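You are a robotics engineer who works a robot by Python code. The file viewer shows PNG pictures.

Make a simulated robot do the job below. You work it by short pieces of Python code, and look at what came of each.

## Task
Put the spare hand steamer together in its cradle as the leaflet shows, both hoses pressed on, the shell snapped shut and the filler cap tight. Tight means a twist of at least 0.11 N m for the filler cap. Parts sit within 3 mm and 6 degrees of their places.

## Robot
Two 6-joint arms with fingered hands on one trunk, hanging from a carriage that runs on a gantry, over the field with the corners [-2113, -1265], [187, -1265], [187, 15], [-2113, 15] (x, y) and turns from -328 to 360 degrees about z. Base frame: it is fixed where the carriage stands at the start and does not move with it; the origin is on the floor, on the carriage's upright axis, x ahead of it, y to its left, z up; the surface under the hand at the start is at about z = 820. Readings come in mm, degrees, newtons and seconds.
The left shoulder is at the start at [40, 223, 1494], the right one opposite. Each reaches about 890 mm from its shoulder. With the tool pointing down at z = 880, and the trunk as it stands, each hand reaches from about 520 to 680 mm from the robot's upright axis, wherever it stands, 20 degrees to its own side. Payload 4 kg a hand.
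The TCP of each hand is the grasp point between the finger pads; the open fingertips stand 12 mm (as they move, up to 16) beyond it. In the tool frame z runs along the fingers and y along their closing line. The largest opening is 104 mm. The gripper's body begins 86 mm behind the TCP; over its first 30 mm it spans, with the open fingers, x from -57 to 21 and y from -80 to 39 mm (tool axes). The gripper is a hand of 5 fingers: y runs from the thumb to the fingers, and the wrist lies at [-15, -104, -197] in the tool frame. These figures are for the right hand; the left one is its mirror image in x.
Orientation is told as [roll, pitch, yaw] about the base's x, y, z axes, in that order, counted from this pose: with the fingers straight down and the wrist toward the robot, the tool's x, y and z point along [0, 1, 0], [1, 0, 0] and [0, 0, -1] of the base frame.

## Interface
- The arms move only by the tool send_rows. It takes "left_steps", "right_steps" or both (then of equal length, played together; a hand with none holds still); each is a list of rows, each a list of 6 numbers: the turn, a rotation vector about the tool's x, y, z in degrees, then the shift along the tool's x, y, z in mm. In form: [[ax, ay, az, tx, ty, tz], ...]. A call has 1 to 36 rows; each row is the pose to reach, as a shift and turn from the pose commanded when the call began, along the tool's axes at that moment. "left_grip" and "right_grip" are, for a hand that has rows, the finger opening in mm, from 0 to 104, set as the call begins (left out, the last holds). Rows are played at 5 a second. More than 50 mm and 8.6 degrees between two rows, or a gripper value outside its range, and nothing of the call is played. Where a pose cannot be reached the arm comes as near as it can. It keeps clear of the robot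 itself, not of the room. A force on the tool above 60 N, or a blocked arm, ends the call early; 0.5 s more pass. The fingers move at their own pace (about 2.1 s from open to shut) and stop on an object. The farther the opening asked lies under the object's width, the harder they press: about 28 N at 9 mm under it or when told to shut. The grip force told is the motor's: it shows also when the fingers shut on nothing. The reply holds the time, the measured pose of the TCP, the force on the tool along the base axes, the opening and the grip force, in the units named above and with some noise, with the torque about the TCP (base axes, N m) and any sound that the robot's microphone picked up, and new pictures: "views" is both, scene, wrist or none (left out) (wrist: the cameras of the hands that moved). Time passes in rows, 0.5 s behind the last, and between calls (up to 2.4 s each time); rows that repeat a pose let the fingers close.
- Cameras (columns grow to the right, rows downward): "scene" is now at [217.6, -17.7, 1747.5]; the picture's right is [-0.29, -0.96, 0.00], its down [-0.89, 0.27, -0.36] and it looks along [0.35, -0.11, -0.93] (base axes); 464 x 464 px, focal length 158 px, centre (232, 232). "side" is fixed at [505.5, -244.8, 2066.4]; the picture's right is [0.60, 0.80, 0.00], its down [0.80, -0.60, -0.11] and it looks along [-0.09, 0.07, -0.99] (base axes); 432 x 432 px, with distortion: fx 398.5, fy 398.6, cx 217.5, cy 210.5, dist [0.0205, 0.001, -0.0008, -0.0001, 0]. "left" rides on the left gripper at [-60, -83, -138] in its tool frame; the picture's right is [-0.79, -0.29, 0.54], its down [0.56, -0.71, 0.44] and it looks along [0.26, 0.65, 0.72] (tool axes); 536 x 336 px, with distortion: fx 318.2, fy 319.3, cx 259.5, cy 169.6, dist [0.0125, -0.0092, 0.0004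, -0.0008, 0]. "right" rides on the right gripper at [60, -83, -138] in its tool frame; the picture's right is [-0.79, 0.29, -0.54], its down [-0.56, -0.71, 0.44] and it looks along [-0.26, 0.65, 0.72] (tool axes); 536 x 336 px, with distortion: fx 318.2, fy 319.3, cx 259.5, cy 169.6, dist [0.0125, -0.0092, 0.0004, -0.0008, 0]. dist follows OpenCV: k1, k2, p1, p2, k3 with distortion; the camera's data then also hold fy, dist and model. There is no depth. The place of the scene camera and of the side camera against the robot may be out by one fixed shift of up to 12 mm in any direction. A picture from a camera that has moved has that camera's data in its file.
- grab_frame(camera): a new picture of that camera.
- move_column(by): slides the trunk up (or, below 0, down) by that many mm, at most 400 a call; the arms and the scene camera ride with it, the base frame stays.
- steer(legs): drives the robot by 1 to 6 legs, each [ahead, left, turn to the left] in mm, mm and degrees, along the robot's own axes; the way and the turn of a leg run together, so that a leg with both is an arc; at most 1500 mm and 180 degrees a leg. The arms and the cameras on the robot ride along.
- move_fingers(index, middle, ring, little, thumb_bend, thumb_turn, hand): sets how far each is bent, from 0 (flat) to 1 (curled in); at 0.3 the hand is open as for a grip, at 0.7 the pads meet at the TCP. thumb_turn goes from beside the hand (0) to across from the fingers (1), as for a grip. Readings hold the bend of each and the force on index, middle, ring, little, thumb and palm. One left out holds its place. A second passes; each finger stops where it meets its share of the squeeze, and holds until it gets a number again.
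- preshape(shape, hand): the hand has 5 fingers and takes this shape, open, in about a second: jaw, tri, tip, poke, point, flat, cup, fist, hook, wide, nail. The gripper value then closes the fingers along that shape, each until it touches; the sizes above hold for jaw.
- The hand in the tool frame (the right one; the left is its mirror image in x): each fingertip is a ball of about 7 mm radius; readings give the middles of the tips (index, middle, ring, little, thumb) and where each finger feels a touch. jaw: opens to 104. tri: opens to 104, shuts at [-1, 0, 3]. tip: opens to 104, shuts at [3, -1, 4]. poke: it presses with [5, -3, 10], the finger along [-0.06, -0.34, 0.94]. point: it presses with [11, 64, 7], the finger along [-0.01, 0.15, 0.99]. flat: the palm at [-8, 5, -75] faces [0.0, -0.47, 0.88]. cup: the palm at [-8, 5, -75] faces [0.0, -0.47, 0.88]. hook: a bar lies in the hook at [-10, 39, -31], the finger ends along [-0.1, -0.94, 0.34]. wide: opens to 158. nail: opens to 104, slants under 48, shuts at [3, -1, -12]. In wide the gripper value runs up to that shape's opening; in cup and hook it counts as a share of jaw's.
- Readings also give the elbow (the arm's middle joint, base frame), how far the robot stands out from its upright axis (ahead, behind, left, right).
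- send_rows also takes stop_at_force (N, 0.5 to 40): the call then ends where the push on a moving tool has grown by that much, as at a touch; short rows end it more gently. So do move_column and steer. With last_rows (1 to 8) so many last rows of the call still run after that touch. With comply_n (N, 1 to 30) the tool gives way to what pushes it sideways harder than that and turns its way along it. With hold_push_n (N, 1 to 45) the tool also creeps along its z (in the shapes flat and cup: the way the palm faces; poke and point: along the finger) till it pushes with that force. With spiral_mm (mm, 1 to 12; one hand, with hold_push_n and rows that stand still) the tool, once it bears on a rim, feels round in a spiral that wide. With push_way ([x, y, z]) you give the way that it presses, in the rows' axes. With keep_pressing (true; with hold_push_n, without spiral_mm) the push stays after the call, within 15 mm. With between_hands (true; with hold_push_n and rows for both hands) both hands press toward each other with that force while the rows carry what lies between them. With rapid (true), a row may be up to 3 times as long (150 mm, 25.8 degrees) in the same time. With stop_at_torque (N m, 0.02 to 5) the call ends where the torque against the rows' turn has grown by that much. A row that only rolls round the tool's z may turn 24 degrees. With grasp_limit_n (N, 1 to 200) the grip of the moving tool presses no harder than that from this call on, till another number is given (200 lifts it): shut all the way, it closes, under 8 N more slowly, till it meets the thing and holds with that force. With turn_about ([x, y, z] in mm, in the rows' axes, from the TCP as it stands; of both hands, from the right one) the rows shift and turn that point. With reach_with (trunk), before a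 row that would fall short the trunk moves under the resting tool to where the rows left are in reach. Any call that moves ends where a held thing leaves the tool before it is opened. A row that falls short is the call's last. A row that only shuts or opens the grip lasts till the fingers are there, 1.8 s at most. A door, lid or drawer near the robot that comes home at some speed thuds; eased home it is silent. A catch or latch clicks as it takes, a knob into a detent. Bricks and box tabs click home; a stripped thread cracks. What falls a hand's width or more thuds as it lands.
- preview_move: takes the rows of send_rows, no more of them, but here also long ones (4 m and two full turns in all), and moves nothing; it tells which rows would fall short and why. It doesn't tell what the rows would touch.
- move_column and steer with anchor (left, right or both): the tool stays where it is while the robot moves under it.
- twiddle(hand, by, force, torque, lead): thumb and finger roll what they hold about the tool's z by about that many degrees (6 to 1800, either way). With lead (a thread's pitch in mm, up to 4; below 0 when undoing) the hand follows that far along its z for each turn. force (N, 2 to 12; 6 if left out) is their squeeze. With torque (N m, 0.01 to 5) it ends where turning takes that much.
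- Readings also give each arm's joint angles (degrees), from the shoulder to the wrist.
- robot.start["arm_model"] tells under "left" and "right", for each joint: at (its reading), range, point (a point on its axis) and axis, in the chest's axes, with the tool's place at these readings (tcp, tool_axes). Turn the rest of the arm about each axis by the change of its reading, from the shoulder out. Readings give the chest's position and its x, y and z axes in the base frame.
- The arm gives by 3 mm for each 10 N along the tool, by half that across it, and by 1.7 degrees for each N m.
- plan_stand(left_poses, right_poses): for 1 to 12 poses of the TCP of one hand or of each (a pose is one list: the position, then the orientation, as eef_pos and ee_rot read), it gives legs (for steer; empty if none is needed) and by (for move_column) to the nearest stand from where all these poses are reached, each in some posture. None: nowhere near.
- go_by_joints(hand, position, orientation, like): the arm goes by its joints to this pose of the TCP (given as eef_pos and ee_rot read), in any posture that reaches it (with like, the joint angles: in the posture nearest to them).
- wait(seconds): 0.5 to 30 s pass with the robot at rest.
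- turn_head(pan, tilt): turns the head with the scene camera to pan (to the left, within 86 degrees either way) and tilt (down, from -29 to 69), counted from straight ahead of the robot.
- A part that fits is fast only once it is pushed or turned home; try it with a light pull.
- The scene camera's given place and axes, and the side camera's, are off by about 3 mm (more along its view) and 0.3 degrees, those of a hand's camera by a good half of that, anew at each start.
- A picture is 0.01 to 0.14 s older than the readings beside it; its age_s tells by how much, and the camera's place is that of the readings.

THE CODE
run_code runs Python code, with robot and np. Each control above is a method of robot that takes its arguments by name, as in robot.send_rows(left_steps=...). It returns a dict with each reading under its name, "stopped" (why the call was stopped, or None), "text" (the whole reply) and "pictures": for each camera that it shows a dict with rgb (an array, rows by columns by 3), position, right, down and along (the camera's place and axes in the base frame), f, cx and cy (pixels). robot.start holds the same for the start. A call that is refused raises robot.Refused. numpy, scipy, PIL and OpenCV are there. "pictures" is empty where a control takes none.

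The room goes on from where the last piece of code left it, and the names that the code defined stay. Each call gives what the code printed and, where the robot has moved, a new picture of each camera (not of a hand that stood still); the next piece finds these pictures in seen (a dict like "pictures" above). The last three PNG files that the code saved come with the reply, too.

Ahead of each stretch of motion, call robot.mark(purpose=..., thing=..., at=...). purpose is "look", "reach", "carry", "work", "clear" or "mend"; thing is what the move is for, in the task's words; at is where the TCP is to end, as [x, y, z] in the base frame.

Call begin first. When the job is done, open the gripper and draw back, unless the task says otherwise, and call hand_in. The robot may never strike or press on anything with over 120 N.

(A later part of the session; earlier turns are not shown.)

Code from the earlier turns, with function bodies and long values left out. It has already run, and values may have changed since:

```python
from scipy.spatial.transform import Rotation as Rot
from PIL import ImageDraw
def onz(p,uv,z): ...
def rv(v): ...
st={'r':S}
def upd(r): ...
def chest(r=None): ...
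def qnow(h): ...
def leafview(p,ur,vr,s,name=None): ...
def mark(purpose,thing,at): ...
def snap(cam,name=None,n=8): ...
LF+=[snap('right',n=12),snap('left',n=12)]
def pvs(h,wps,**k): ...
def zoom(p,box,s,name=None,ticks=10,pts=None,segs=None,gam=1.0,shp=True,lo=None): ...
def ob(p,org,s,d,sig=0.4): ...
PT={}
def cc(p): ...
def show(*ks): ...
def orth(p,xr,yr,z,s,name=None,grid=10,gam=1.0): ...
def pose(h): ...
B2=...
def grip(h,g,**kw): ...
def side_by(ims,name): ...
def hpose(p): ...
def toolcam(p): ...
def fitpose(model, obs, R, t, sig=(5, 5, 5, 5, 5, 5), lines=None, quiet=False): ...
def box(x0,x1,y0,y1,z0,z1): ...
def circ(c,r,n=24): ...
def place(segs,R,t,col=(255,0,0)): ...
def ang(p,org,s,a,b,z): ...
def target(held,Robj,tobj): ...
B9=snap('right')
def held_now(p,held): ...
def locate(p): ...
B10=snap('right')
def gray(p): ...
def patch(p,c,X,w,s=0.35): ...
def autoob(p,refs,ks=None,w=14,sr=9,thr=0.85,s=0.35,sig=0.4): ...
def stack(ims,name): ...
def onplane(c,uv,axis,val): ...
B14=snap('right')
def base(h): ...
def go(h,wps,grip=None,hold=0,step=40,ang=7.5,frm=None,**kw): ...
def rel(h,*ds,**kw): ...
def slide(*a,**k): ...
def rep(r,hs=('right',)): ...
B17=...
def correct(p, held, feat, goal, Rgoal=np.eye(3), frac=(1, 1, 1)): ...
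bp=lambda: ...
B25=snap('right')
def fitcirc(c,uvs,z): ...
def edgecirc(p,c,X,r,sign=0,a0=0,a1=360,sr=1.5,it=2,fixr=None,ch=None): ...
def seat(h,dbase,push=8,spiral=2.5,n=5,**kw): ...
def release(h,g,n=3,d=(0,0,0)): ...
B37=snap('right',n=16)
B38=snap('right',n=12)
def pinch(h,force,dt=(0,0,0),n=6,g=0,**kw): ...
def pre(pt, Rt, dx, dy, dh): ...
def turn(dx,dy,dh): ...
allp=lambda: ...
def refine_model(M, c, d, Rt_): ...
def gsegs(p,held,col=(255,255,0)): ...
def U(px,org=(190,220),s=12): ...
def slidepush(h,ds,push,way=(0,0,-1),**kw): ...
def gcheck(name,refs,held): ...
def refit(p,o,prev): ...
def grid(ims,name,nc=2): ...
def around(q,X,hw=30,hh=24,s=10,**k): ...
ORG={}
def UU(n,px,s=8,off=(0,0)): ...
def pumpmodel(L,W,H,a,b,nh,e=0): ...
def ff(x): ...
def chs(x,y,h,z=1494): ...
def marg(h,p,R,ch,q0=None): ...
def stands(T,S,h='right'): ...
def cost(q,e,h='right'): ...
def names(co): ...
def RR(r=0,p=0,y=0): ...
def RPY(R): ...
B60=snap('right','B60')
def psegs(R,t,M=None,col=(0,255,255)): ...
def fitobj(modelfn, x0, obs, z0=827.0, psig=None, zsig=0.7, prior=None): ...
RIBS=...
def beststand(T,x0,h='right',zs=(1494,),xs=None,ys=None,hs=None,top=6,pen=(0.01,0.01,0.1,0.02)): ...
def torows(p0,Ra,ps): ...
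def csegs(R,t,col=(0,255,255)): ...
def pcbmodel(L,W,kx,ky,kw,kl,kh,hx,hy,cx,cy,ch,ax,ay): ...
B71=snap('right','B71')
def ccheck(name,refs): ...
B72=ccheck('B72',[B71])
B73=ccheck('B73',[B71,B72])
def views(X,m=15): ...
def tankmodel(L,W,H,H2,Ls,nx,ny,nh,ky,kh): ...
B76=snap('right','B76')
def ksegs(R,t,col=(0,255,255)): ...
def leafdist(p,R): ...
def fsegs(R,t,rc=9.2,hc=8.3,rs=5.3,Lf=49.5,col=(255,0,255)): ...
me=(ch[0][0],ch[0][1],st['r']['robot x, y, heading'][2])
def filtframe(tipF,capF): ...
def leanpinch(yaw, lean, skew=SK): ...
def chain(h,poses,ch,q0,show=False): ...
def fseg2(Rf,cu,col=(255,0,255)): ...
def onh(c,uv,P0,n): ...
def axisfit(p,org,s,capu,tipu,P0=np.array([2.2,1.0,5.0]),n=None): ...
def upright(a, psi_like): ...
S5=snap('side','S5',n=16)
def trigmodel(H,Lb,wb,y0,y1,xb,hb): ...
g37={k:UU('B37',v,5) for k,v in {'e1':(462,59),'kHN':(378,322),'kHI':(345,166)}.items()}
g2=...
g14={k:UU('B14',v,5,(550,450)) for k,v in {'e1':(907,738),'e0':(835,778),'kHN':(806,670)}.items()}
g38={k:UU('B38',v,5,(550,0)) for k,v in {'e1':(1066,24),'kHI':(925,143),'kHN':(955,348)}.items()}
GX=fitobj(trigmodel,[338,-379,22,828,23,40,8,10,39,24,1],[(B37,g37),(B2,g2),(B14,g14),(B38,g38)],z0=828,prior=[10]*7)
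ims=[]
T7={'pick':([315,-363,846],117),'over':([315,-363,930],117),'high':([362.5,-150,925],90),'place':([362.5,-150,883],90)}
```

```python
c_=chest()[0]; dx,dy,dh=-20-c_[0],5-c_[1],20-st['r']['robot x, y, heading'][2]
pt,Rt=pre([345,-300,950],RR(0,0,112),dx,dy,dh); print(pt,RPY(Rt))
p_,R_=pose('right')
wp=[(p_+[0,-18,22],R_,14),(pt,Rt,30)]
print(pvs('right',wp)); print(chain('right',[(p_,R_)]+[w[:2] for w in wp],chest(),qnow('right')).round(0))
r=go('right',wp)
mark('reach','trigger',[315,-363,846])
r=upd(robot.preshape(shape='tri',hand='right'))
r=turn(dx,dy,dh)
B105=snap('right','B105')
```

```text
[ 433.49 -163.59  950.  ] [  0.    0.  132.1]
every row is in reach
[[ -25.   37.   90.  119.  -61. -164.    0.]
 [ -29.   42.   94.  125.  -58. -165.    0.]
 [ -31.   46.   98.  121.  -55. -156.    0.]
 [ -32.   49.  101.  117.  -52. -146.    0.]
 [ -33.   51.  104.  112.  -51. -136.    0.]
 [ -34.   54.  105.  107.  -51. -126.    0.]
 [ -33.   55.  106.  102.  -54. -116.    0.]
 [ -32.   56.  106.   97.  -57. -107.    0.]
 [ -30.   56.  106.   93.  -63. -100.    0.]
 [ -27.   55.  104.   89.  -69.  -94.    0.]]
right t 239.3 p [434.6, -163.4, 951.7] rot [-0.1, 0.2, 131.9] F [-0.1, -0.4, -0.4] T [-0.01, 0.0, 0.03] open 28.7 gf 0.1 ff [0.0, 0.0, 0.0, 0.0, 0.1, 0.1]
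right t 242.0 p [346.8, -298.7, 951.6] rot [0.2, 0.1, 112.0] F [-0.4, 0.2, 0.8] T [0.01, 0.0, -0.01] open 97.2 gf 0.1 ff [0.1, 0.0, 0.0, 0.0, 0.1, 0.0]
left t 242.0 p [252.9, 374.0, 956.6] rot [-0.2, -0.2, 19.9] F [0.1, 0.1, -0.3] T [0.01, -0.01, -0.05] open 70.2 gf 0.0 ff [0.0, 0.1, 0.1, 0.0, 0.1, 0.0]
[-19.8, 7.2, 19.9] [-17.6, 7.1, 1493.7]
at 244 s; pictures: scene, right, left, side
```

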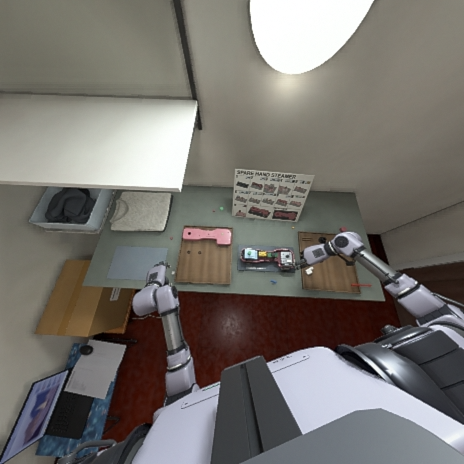

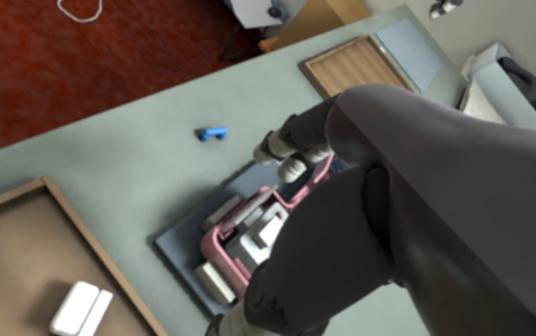

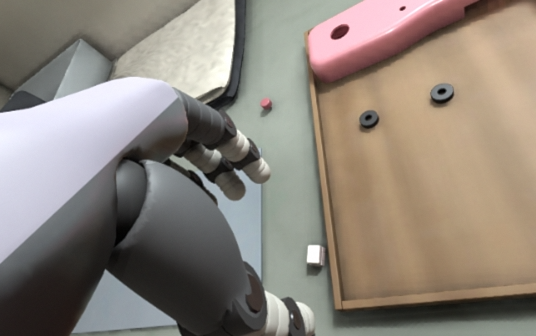

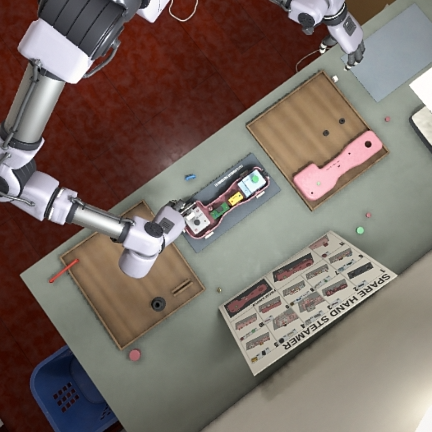

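```python
Rt_=rv([0,0,25]); tt=np.array([GX[0],GX[1],828.2])
gp=np.array([-14.5,25,23.0]); Rp=RR(0,0,115)
r=go('right',[(tt+Rt_@gp+[0,0,27],Rp)],grip=46,hold=1,step=30)
B106=snap('right','B106')
im,ORG['B106']=around(B106,tt+Rt_@np.array([-8,18,15.]),hw=70,hh=60,s=7,gam=1.1); im.save('a.png'); print(ORG['B106'],hpose(B106)[0])
```

```text
right t 247.7 p [315.2, -361.9, 879.1] rot [-0.4, -0.1, 115.1] F [-0.5, 0.1, -0.5] T [0.01, -0.01, 0.02] open 43.2 gf 0.0 ff [0.0, 0.0, 0.0, 0.0, 0.0, 0.0]
(np.int64(157), np.int64(210)) [ 313.37 -363.86  879.14]
at 248 s; pictures: scene, right, side, a.png
```

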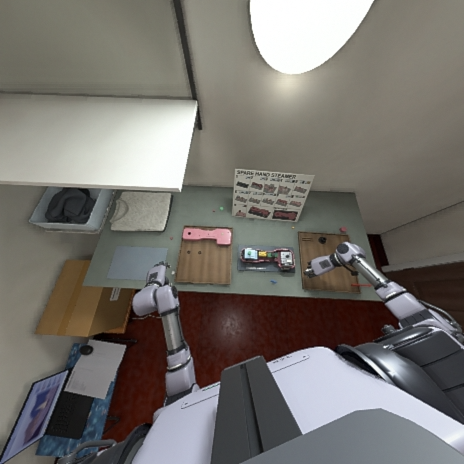

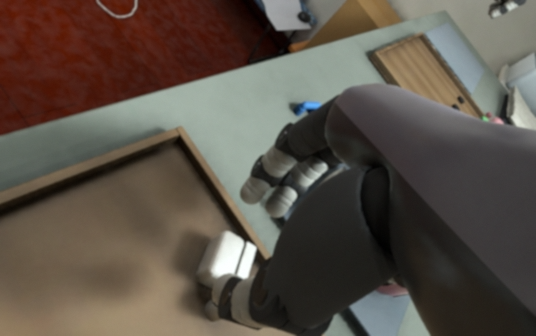

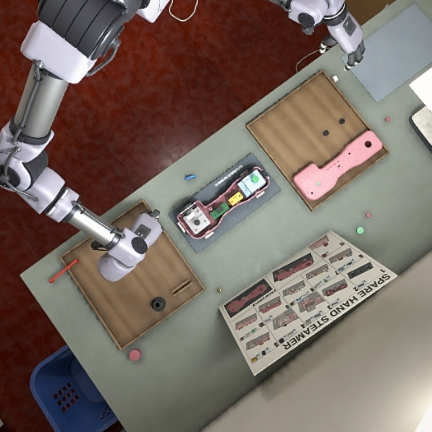

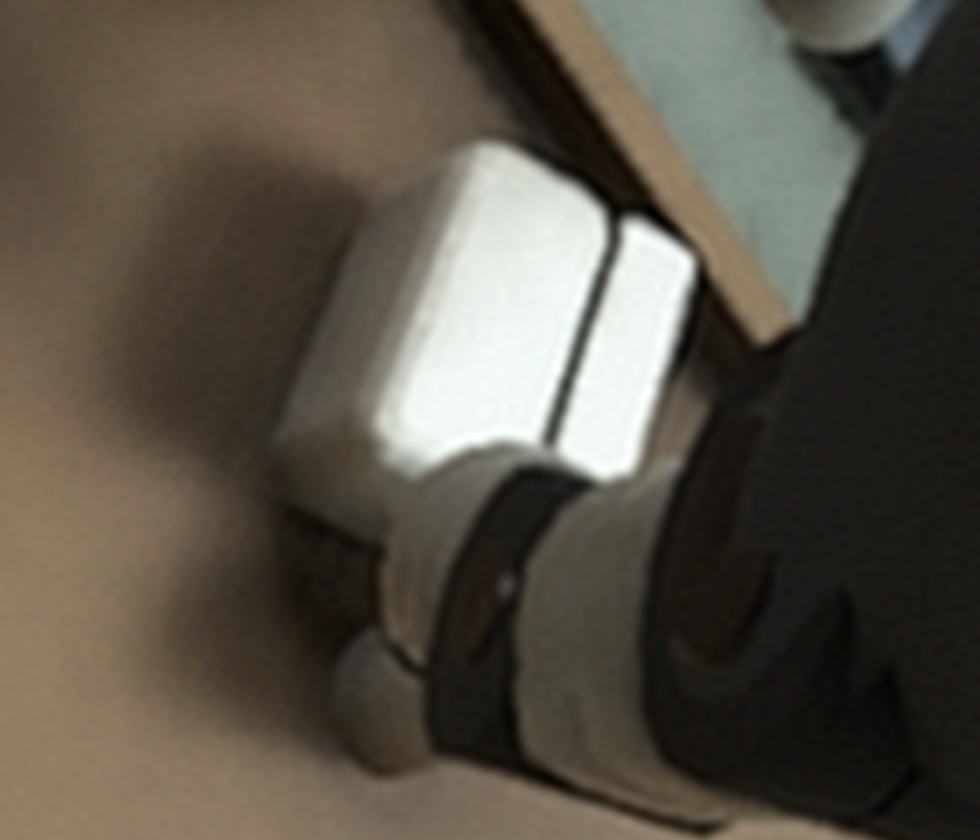

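```python
g106={k:UU('B106',v,7) for k,v in {'bTN':(623,209),'bTF':(702,258),'kTN':(472,130),'kTI':(618,214),'kHN':(362,438),'kTN0':(372,205),'kHN0':(258,478),'e0':(398,707)}.items()}
g37b={k:g37[k] for k in('e1',)}; g38b={k:g38[k] for k in('e1',)}
GX=fitobj(trigmodel,[338,-379,25,828,23,40,8,10,39,21,1],[(B37,g37b),(B2,g2),(B14,g14),(B38,g38b),(B106,g106)],z0=828,prior=[10]*7)
TM=trigmodel(*GX[4:])
def tsegs(R,t,col=(0,255,255)):
    f=lambda ks:[R@np.array(TM[k],float)+t for k in ks]; g=lambda z,r:[R@np.array(q)+t for q in circ([0,0,z],r)]
    return [(f(k),col) for k in (['bHN','bTN','bTF','bHF'],['kHI','kHN','kTN','kTI'],['kHN','kHN0','kTN0','kTN'],['bTF','bTF0'])]+[(g(GX[4],6.3),col),(g(0,6.3),col),(g(GX[4],2.7),col)]
Rt_,tt=fitpose(TM,[(cc(B106),g106)],rv([0,0,GX[2]]),np.array(GX[[0,1,3]]),sig=(5,5,.4,.1,.1,1))
ims=[around(B106,np.array([GX[0],GX[1],828.2])+rv([0,0,25])@np.array([-8,18,15.]),hw=60,hh=60,s=5,gam=1.1,segs=tsegs(Rt_,tt))[0]]
for q in (B37,B2,B105): ims.append(around(q,[325,-368,838],hw=60,hh=60,s=5,gam=1.1,segs=tsegs(rv([0,0,GX[2]]),GX[[0,1,3]]))[0])
grid(ims,'a.png'); print(tt,Rot.from_matrix(Rt_).as_rotvec(degrees=True))
c=cc(B106); print([onz(c,UU('B106',v,7),838).round(1) for v in ((520,10),(757,345),(585,10),(790,318))])
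```

```text
x [ 339.39 -377.96   27.57  828.11   22.8    39.39    9.06   10.36   39.24   20.11    1.15] +- [0.5 0.5 0.3 0.6 0.6 0.4 0.3 0.3 0.4 0.2 0.4] rms px 0.71 max 3.4
cam shifts [[0.1, -0.5, 0.2, 0.0, 0.0, 0.0], [-0.0, 0.3, 0.4, -0.0, 0.0, -0.0], [-0.5, 0.1, -0.3, -0.0, -0.1, 0.0], [-0.1, 0.0, -0.0, -0.0, -0.0, 0.0], [0.2, -0.7, 0.1, 0.1, 0.0, 0.0]]
fit [ 0.5  -0.93 -0.1  -0.03 -0.01 -0.03] +- [0.16 0.27 0.37 0.1  0.1  0.3 ] res px [ 0.1  0.1  0.3 -0.2  0.4  0.3 -0.2  0.1 -0.7  0.   0.2 -1.2 -0.5  1.1  0.4 -0.6]
[ 339.89 -378.9   828.01] [-0.03 -0.   27.54]
[array([ 297.9, -333.4,  838. ]), array([ 337.9, -333.6,  838. ]), array([ 301.8, -326.9,  838. ]), array([ 338.4, -328.4,  838. ])]
at 248 s; pictures: a.png
```

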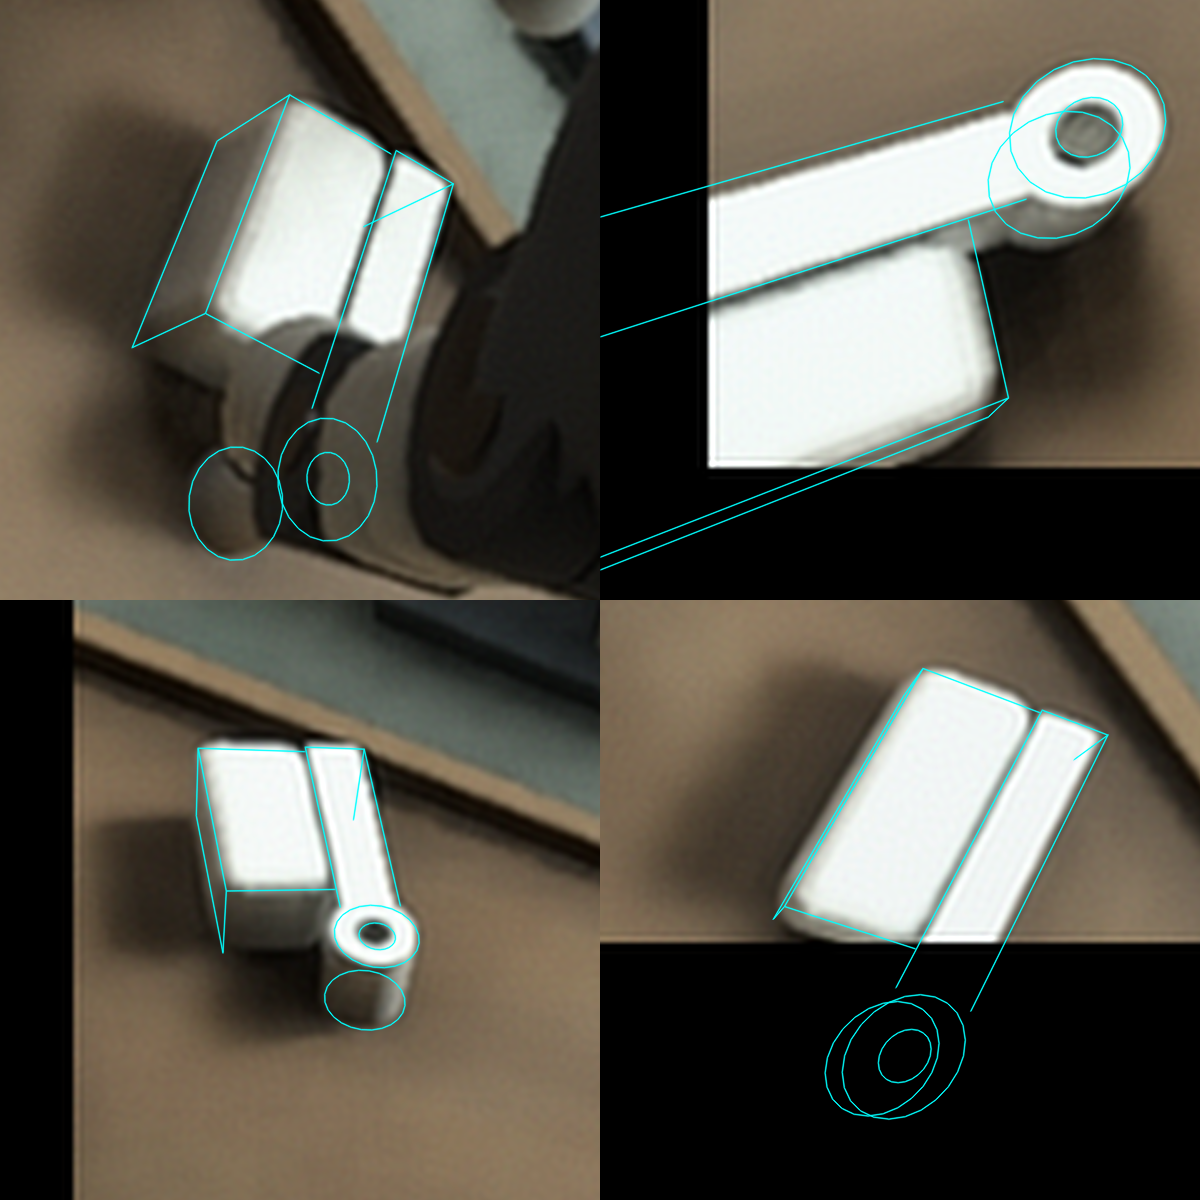

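```python
Rt_=rv([0,0,27.5]); Rp=RR(0,0,27.5)
tp=tt+Rt_@np.array([-8,22,17.8])-(hpose(B106)[0]-pose('right')[0])*0.5; print(tp)
wp=[(tp+[0,0,22],Rp),(tp,Rp,12)]
print(pvs('right',wp))
r=go('right',wp,grip=38,hold=1)
B107=snap('right','B107')
im,ORG['B107']=around(B107,tt+Rt_@np.array([-8,18,15.]),hw=65,hh=55,s=7,gam=1.1,segs=tsegs(Rt_,tt)); im.save('a.png'); print(ORG['B107'],hpose(B107)[0])
im,ORG['B107']=around(B107,tt+Rt_@np.array([-8,18,15.]),hw=65,hh=55,s=7,gam=1.1); im.save('b.png')
```

```text
[ 323.1  -362.59  845.8 ]
every row is in reach
right t 251.0 p [323.9, -361.3, 844.9] rot [-0.2, -0.1, 27.5] F [0.3, -0.7, 0.3] T [-0.01, -0.02, -0.03] open 38.2 gf 0.1 ff [0.1, 0.0, 0.0, 0.0, 0.1, 0.0]
(np.int64(187), np.int64(190)) [ 324.   -362.07  845.04]
at 251 s; pictures: scene, right, side, a.png, b.png
```

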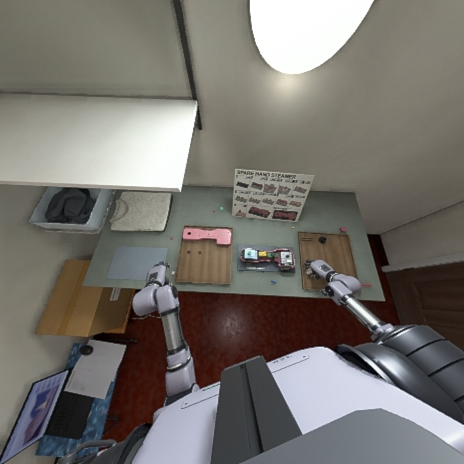

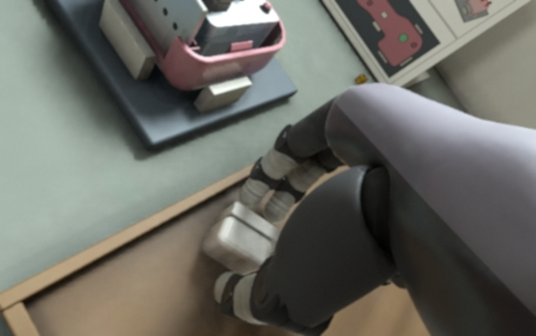

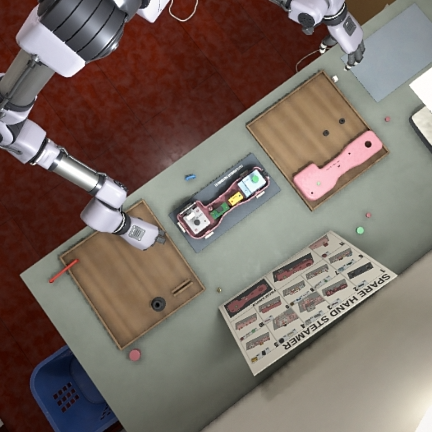

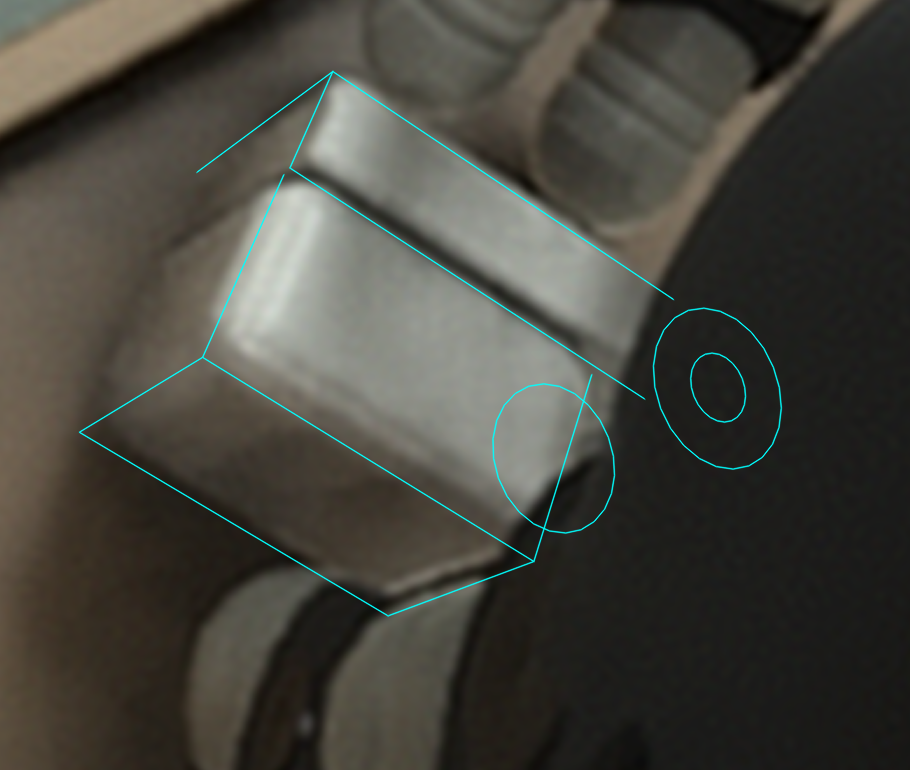

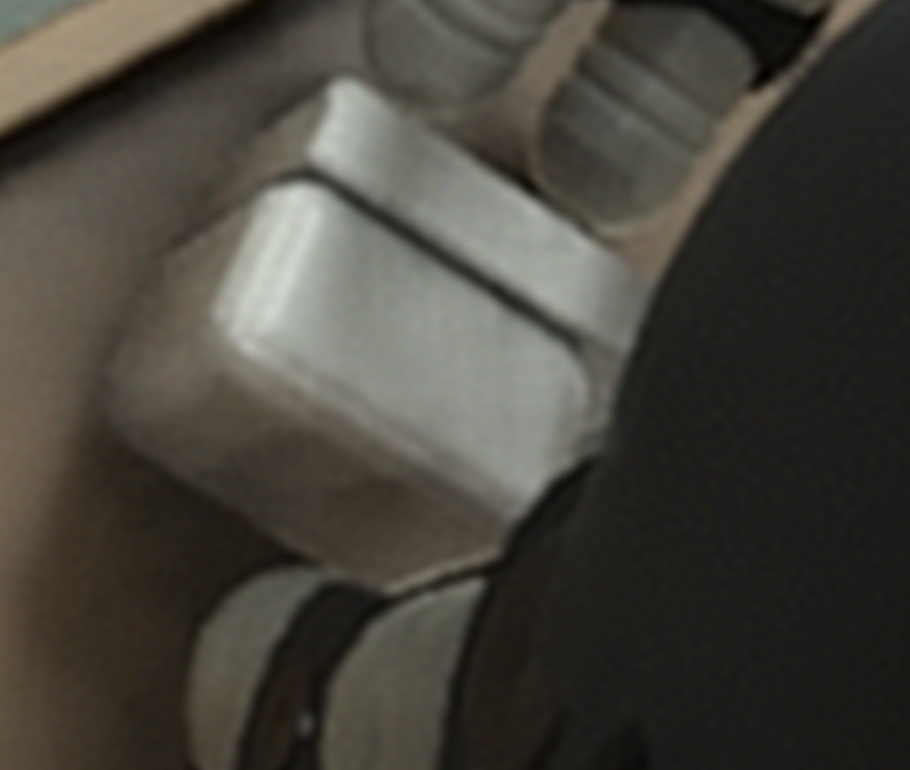

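```python
r=pinch('right',15,dt=(0,-0.3,-0.6),n=5); print(r.get('right_touch'))
B108=snap('right','B108')
mark('carry','trigger',[369.3,-153.7,898])
p_,R_=pose('right')
wp=[(p_+[0,0,25],R_,13),(np.array([335,-320,935.]),RR(0,0,20),30),(np.array([365,-175,938.]),RR(0,0,2),30),(np.array([369.3,-153.7,925.]),RR(0,0,0),14)]
print(pvs('right',wp))
r=go('right',wp,hold=1); print(r.get('right_touch'))
B109=snap('right','B109')
side_by([zoom(q,(187,190,297,290),6,gam=1.1) for q in (B108,B109)],'b.png')
zoom(cc(B109),(60,160,400,336),3.4,'a.png',gam=0.8,segs=RIBS,pts={k:PT[k] for k in PT if k.startswith(('c_','cr','b_'))})
```

```text
right t 253.1 p [324.8, -362.8, 844.2] rot [-0.2, -0.1, 27.5] F [0.8, -0.9, 0.0] T [-0.01, 0.01, 0.02] open 20.2 gf 15.1 ff [7.2, 6.1, 0.1, 0.0, 13.3, 0.0]
  tips [[7.4, 16.7, 4.6], [-10.3, 17.9, 2.9], [-26.5, -6.2, -63.3], [-42.0, -10.3, -67.9], [-0.6, -16.9, 2.5]]
[[6.6, 12.4, 4.2], [-10.2, 11.5, 3.5], None, None, [-0.7, -12.8, 3.3]]
every row is in reach
right t 256.1 p [370.1, -155.3, 926.2] rot [-0.2, 0.3, 0.0] F [0.2, -0.3, -0.3] T [0.03, 0.0, -0.01] open 20.0 gf 15.4 ff [8.0, 5.5, 0.0, 0.0, 13.3, 0.0]
[[6.8, 12.0, 4.3], [-9.8, 12.1, 2.4], None, None, [-0.1, -12.8, 3.0]]
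at 256 s; pictures: scene, right, side, b.png, a.png
```

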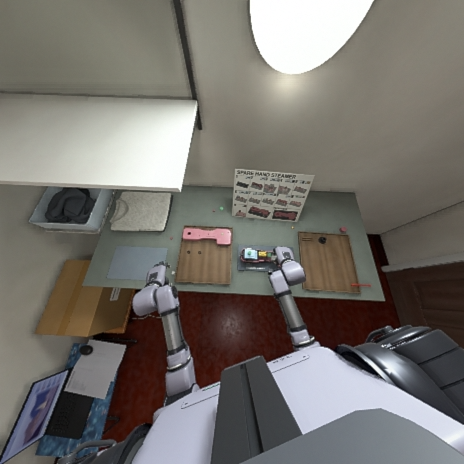

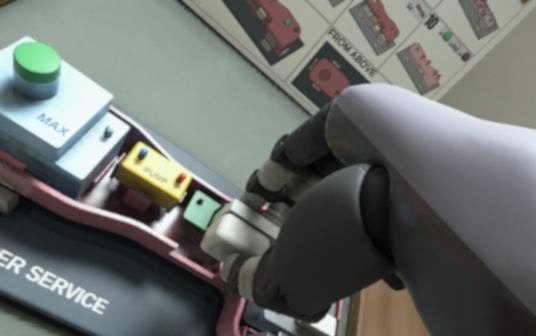

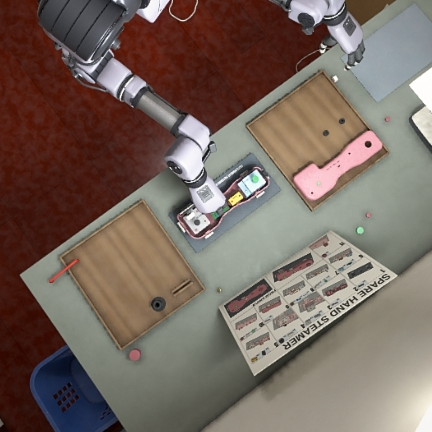

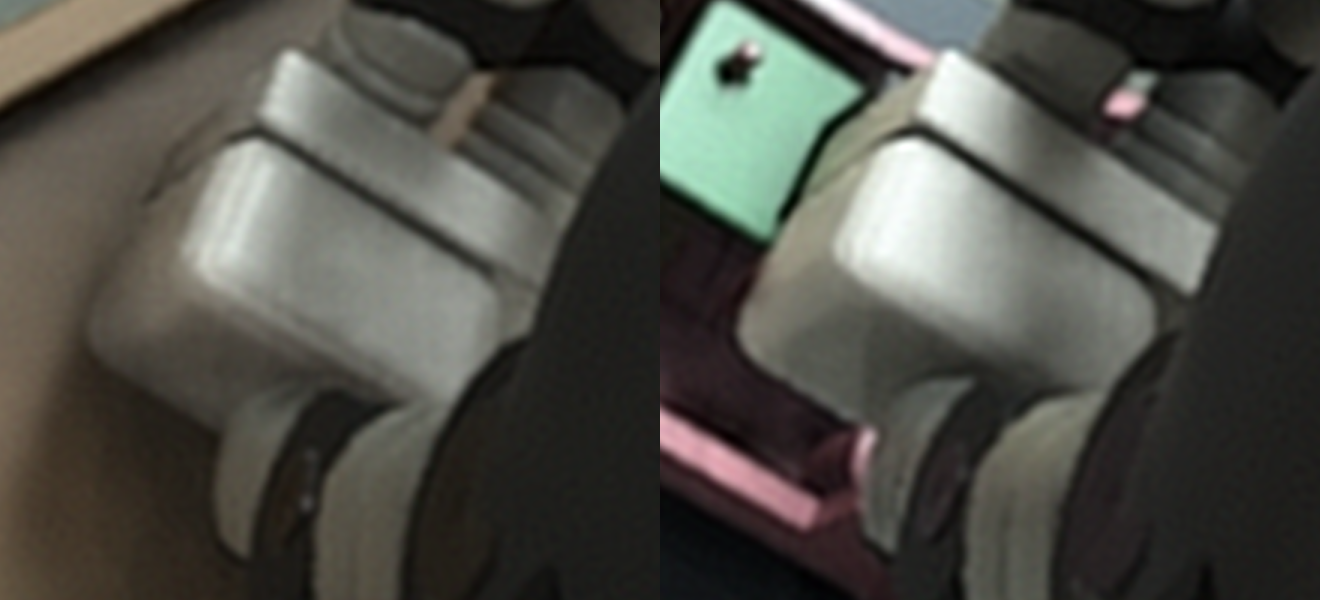

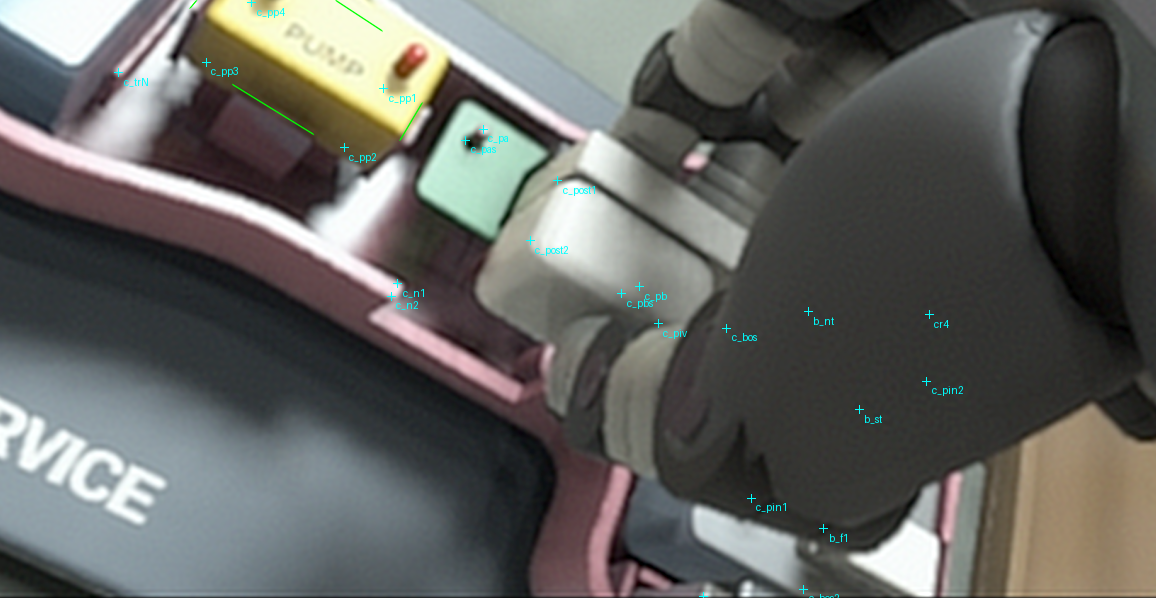

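```python
import inspect
autoob(B109,[B71,B72,B73,B9,B10])
im=zoom(cc(B109),(0,0,536,336),2,pts={k:PT[k] for k in ['c_pa','c_n1','c_n2','c_piv','c_pin2','c_pin1','b_nt','cr2','cr3']})
im.save('a.png')
im=zoom(cc(B109),(140,150,340,300),6,pts={k:PT[k] for k in ['c_pa','c_n1','c_n2','c_piv']})
im.save('b.png')
print(pose('right'))
```

```text
matched ['c_n1']
(array([ 369.37, -155.2 ,  926.16]), array([[-0.  ,  1.  , -0.01],
       [ 1.  ,  0.  , -0.  ],
       [-0.  , -0.01, -1.  ]]))
at 256 s; pictures: a.png, b.png
```

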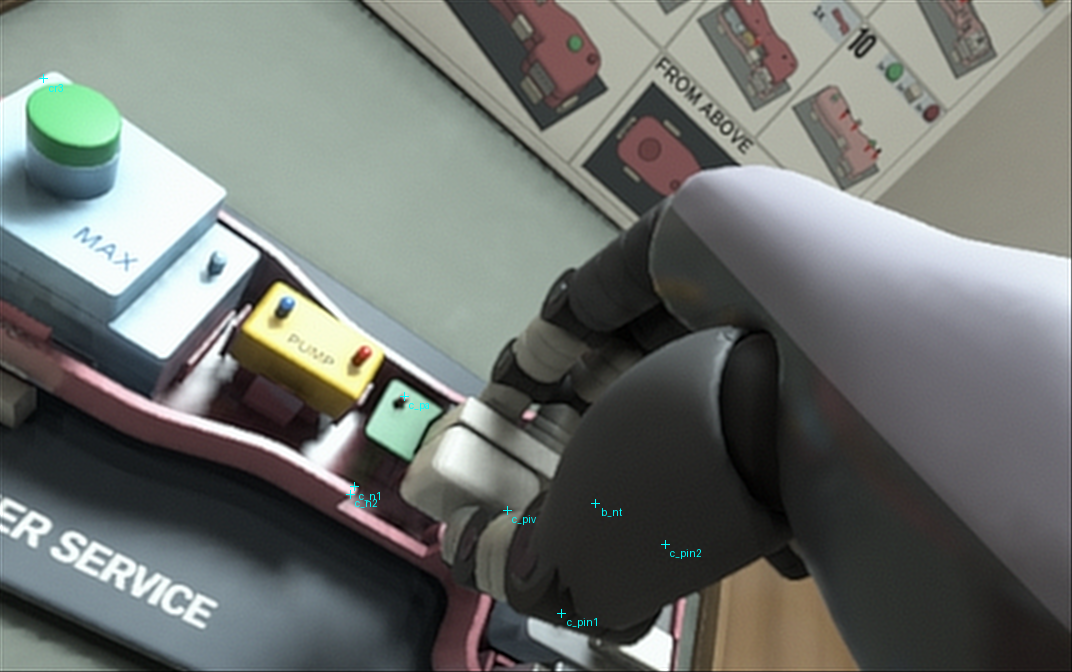

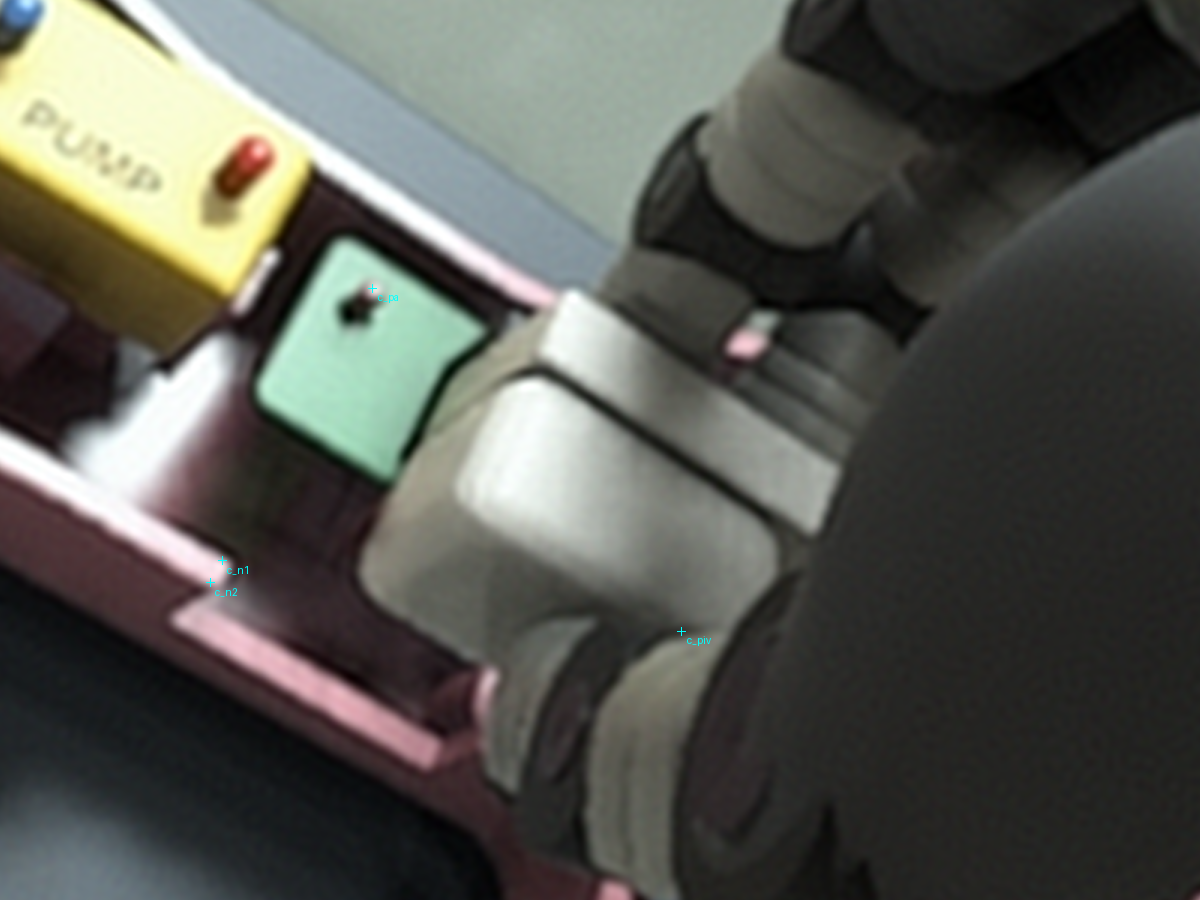

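```python
ims=[]
for k in ['c_n1','c_pa']:
    im,org=around(B109,PT[k],18,14,16,pts={k:PT[k],'n2':PT['c_n2']}); ims.append(im); print(k,org)
for X in [(401.0,-60.7,890.3),(402,-112,889.5)]:
    im,org=around(B109,X,18,14,16,pts={'x':np.array(X)}); ims.append(im); print(X,org)
grid(ims,'a.png')
t107,R107=hpose(B107); t108,R108=hpose(B108); t109,R109=hpose(B109)
print(t107,t108,t109,RPY(R108),RPY(R109))
held=(R108.T@Rt_,R108.T@(tt-t108)); print(held)
ims=[]
for q in [B108,B109]:
    Rn,tn=held_now(q,held)
    ims.append(zoom(cc(q),(187,185,297,275),6,segs=tsegs(Rn,tn)))
    ims.append(zoom(cc(q),(187,185,297,275),6))
grid(ims,'b.png')
```

```text
c_n1 (np.int64(159), np.int64(229))
c_pa (np.int64(184), np.int64(184))
(401.0, -60.7, 890.3) (np.int64(91), np.int64(114))
(402, -112, 889.5) (np.int64(164), np.int64(161))
[ 324.   -362.07  845.04] [ 323.2  -361.96  846.51] [ 368.64 -155.1   926.12] [-0.1  -0.21 27.57] [-0.18  0.32  0.02]
(array([[-0.,  1., -0.],
       [ 1.,  0.,  0.],
       [ 0., -0., -1.]]), array([-22.71,   6.89,  18.56]))
at 256 s; pictures: a.png, b.png
```

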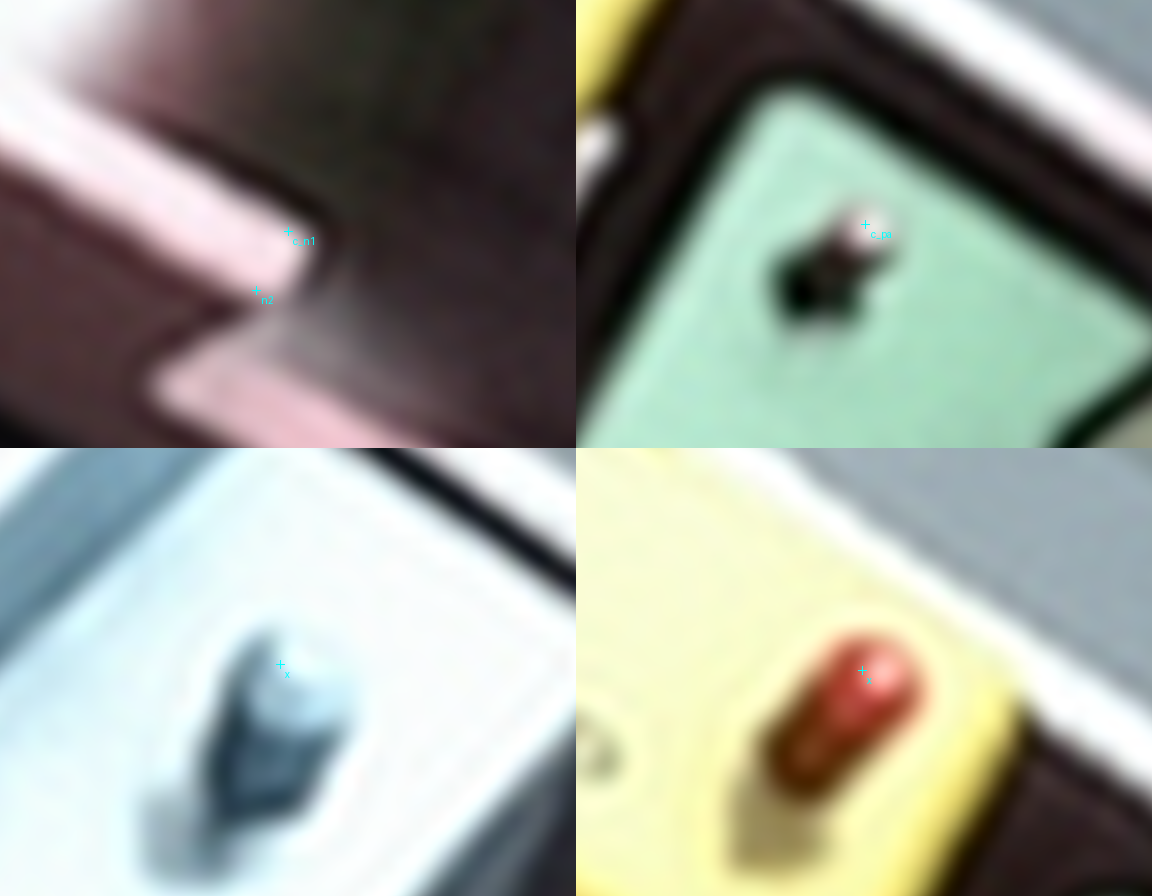

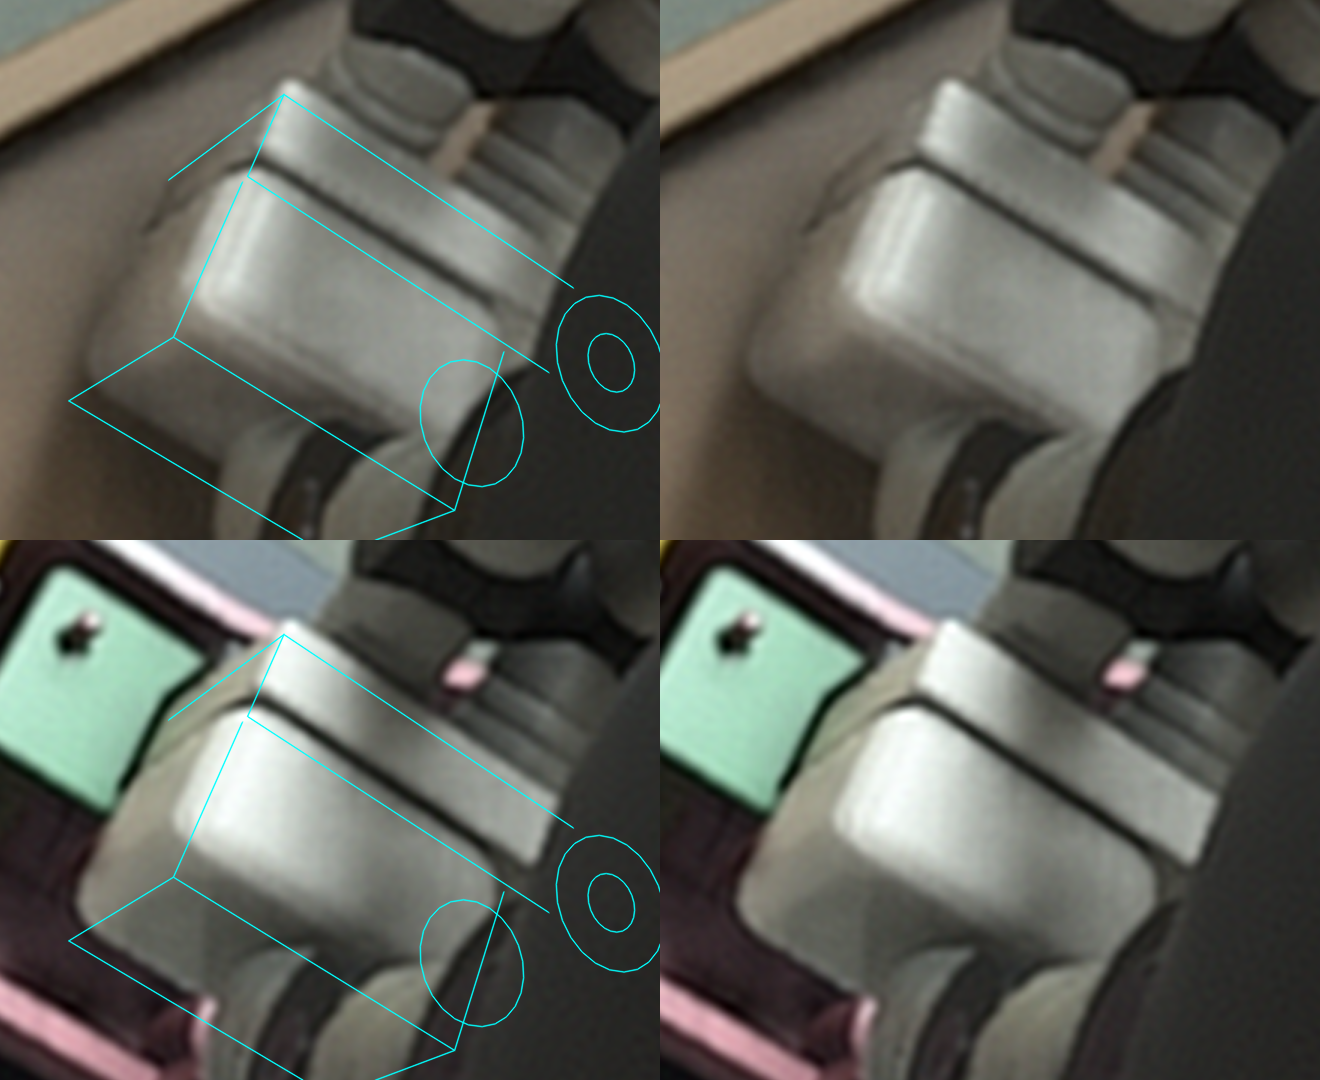

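```python
ob(B109,(159,229),16,{'c_n1':(318,232),'c_n2':(278,308)},0.6)
ob(B109,(184,184),16,{'c_pa':(868-576,226)})
PT['k_nip']=np.array([401.0,-60.7,890.3]); PT['p_red']=np.array([402,-112,889.5])
ob(B109,(91,114),16,{'k_nip':(302,672-448)}); ob(B109,(164,161),16,{'p_red':(873-576,677-448)})
locate(B109)
t109,R109=hpose(B109); print(t109,RPY(R109))
o=np.array([187,185.])
f_=lambda u,v:o+np.array([u,v-540])/6
held0=(held[0],np.array([-22.6,7.2,17.3]))
Rn,tn=held_now(B109,held0)
Rf,tf=fitpose(TM,[(cc(B109),{'bTF':f_(287,616),'bTN':f_(251,692)})],Rn,tn,sig=(1,1,0.8,1.5,1.5,1.5),lines=[(cc(B109),TM['bTN'],TM['bHN'],[f_(400,783),f_(530,865)]),(cc(B109),TM['bTF'],TM['bHF'],[f_(420,707),f_(550,795)])])
print(tf,RPY(Rf@RR(0,0,0).T@RR(0,0,0)) if 0 else Rot.from_matrix(Rf).as_rotvec(degrees=True))
heldT=(R109.T@Rf,R109.T@(tf-t109)); print(heldT)
ims=[zoom(cc(B109),(187,185,297,275),6,segs=tsegs(Rf,tf)),zoom(cc(B107),(187,185,297,275),6,segs=tsegs(Rt_,tt)),zoom(cc(B107),(187,185,297,275),6)]
grid(ims,'b.png')
```

```text
located [-0.51 -0.19 -0.17  0.01 -0.03  0.02] rms 0.47
[ 368.52 -154.46  926.01] [-0.14  0.32  0.02]
fit [ 0.03 -0.08 -0.4  -1.13  3.95 -0.24] +- [0.71 0.6  0.73 1.02 1.53 0.78] res px [-0.2 -0.2  0.3  0.1 -0.6 -0.8  0.5  0.8]
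[ 375.65 -177.18  908.33] [-1.17  4.48 -0.3 ]
(array([[-0.01,  1.  ,  0.02],
       [ 1.  ,  0.  ,  0.07],
       [ 0.07,  0.02, -1.  ]]), array([-22.67,   7.23,  17.7 ]))
at 256 s; pictures: b.png
```

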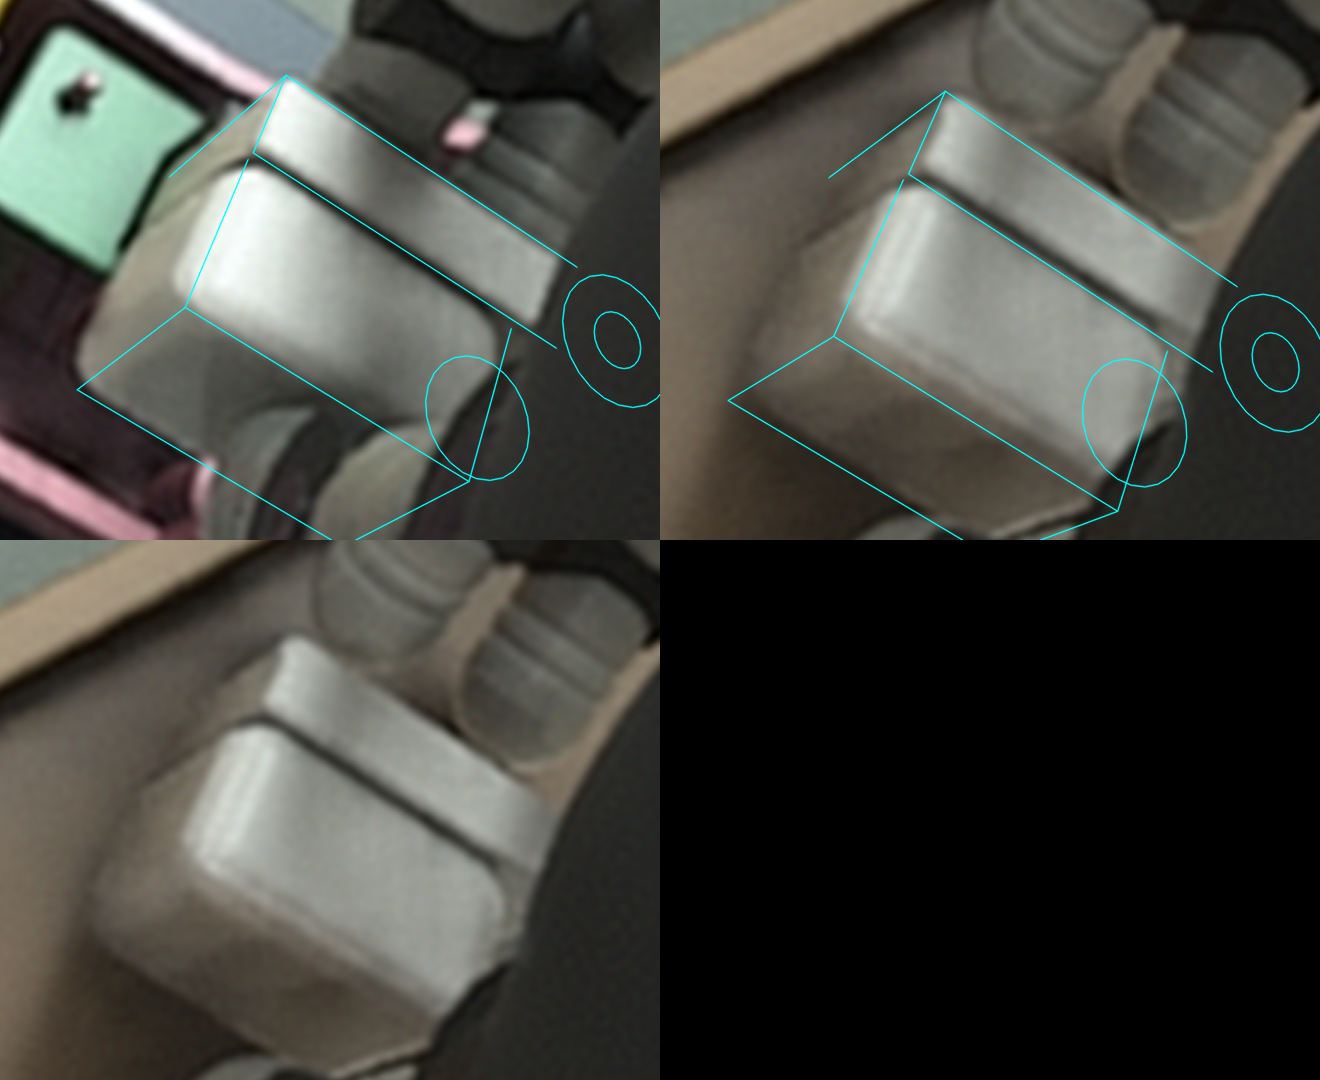

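```python
ims=[zoom(cc(q),(192,190,282,266),7,gam=0.9,lo=(40,230) if q is B109 else (40,190)) for q in (B107,B108,B109)]
q=snap('right','B110'); B110=q
ims.append(zoom(cc(q),(192,190,282,266),7,gam=0.9,lo=(40,230)))
for im in ims:
    d=ImageDraw.Draw(im)
    for x in range(0,im.width,50): d.line([(x,0),(x,6)],fill=(255,255,0))
    for y in range(0,im.height,50): d.line([(0,y),(6,y)],fill=(255,255,0))
grid(ims,'b.png'); print(ims[0].size)
print(st['r']['right_fingertips'])
```

```text
(630, 532)
[[7.4, 16.7, 4.6], [-10.3, 17.9, 2.9], [-26.6, -3.1, -65.5], [-43.6, -7.0, -70.5], [0.0, -17.6, 2.7]]
at 256 s; pictures: b.png
```

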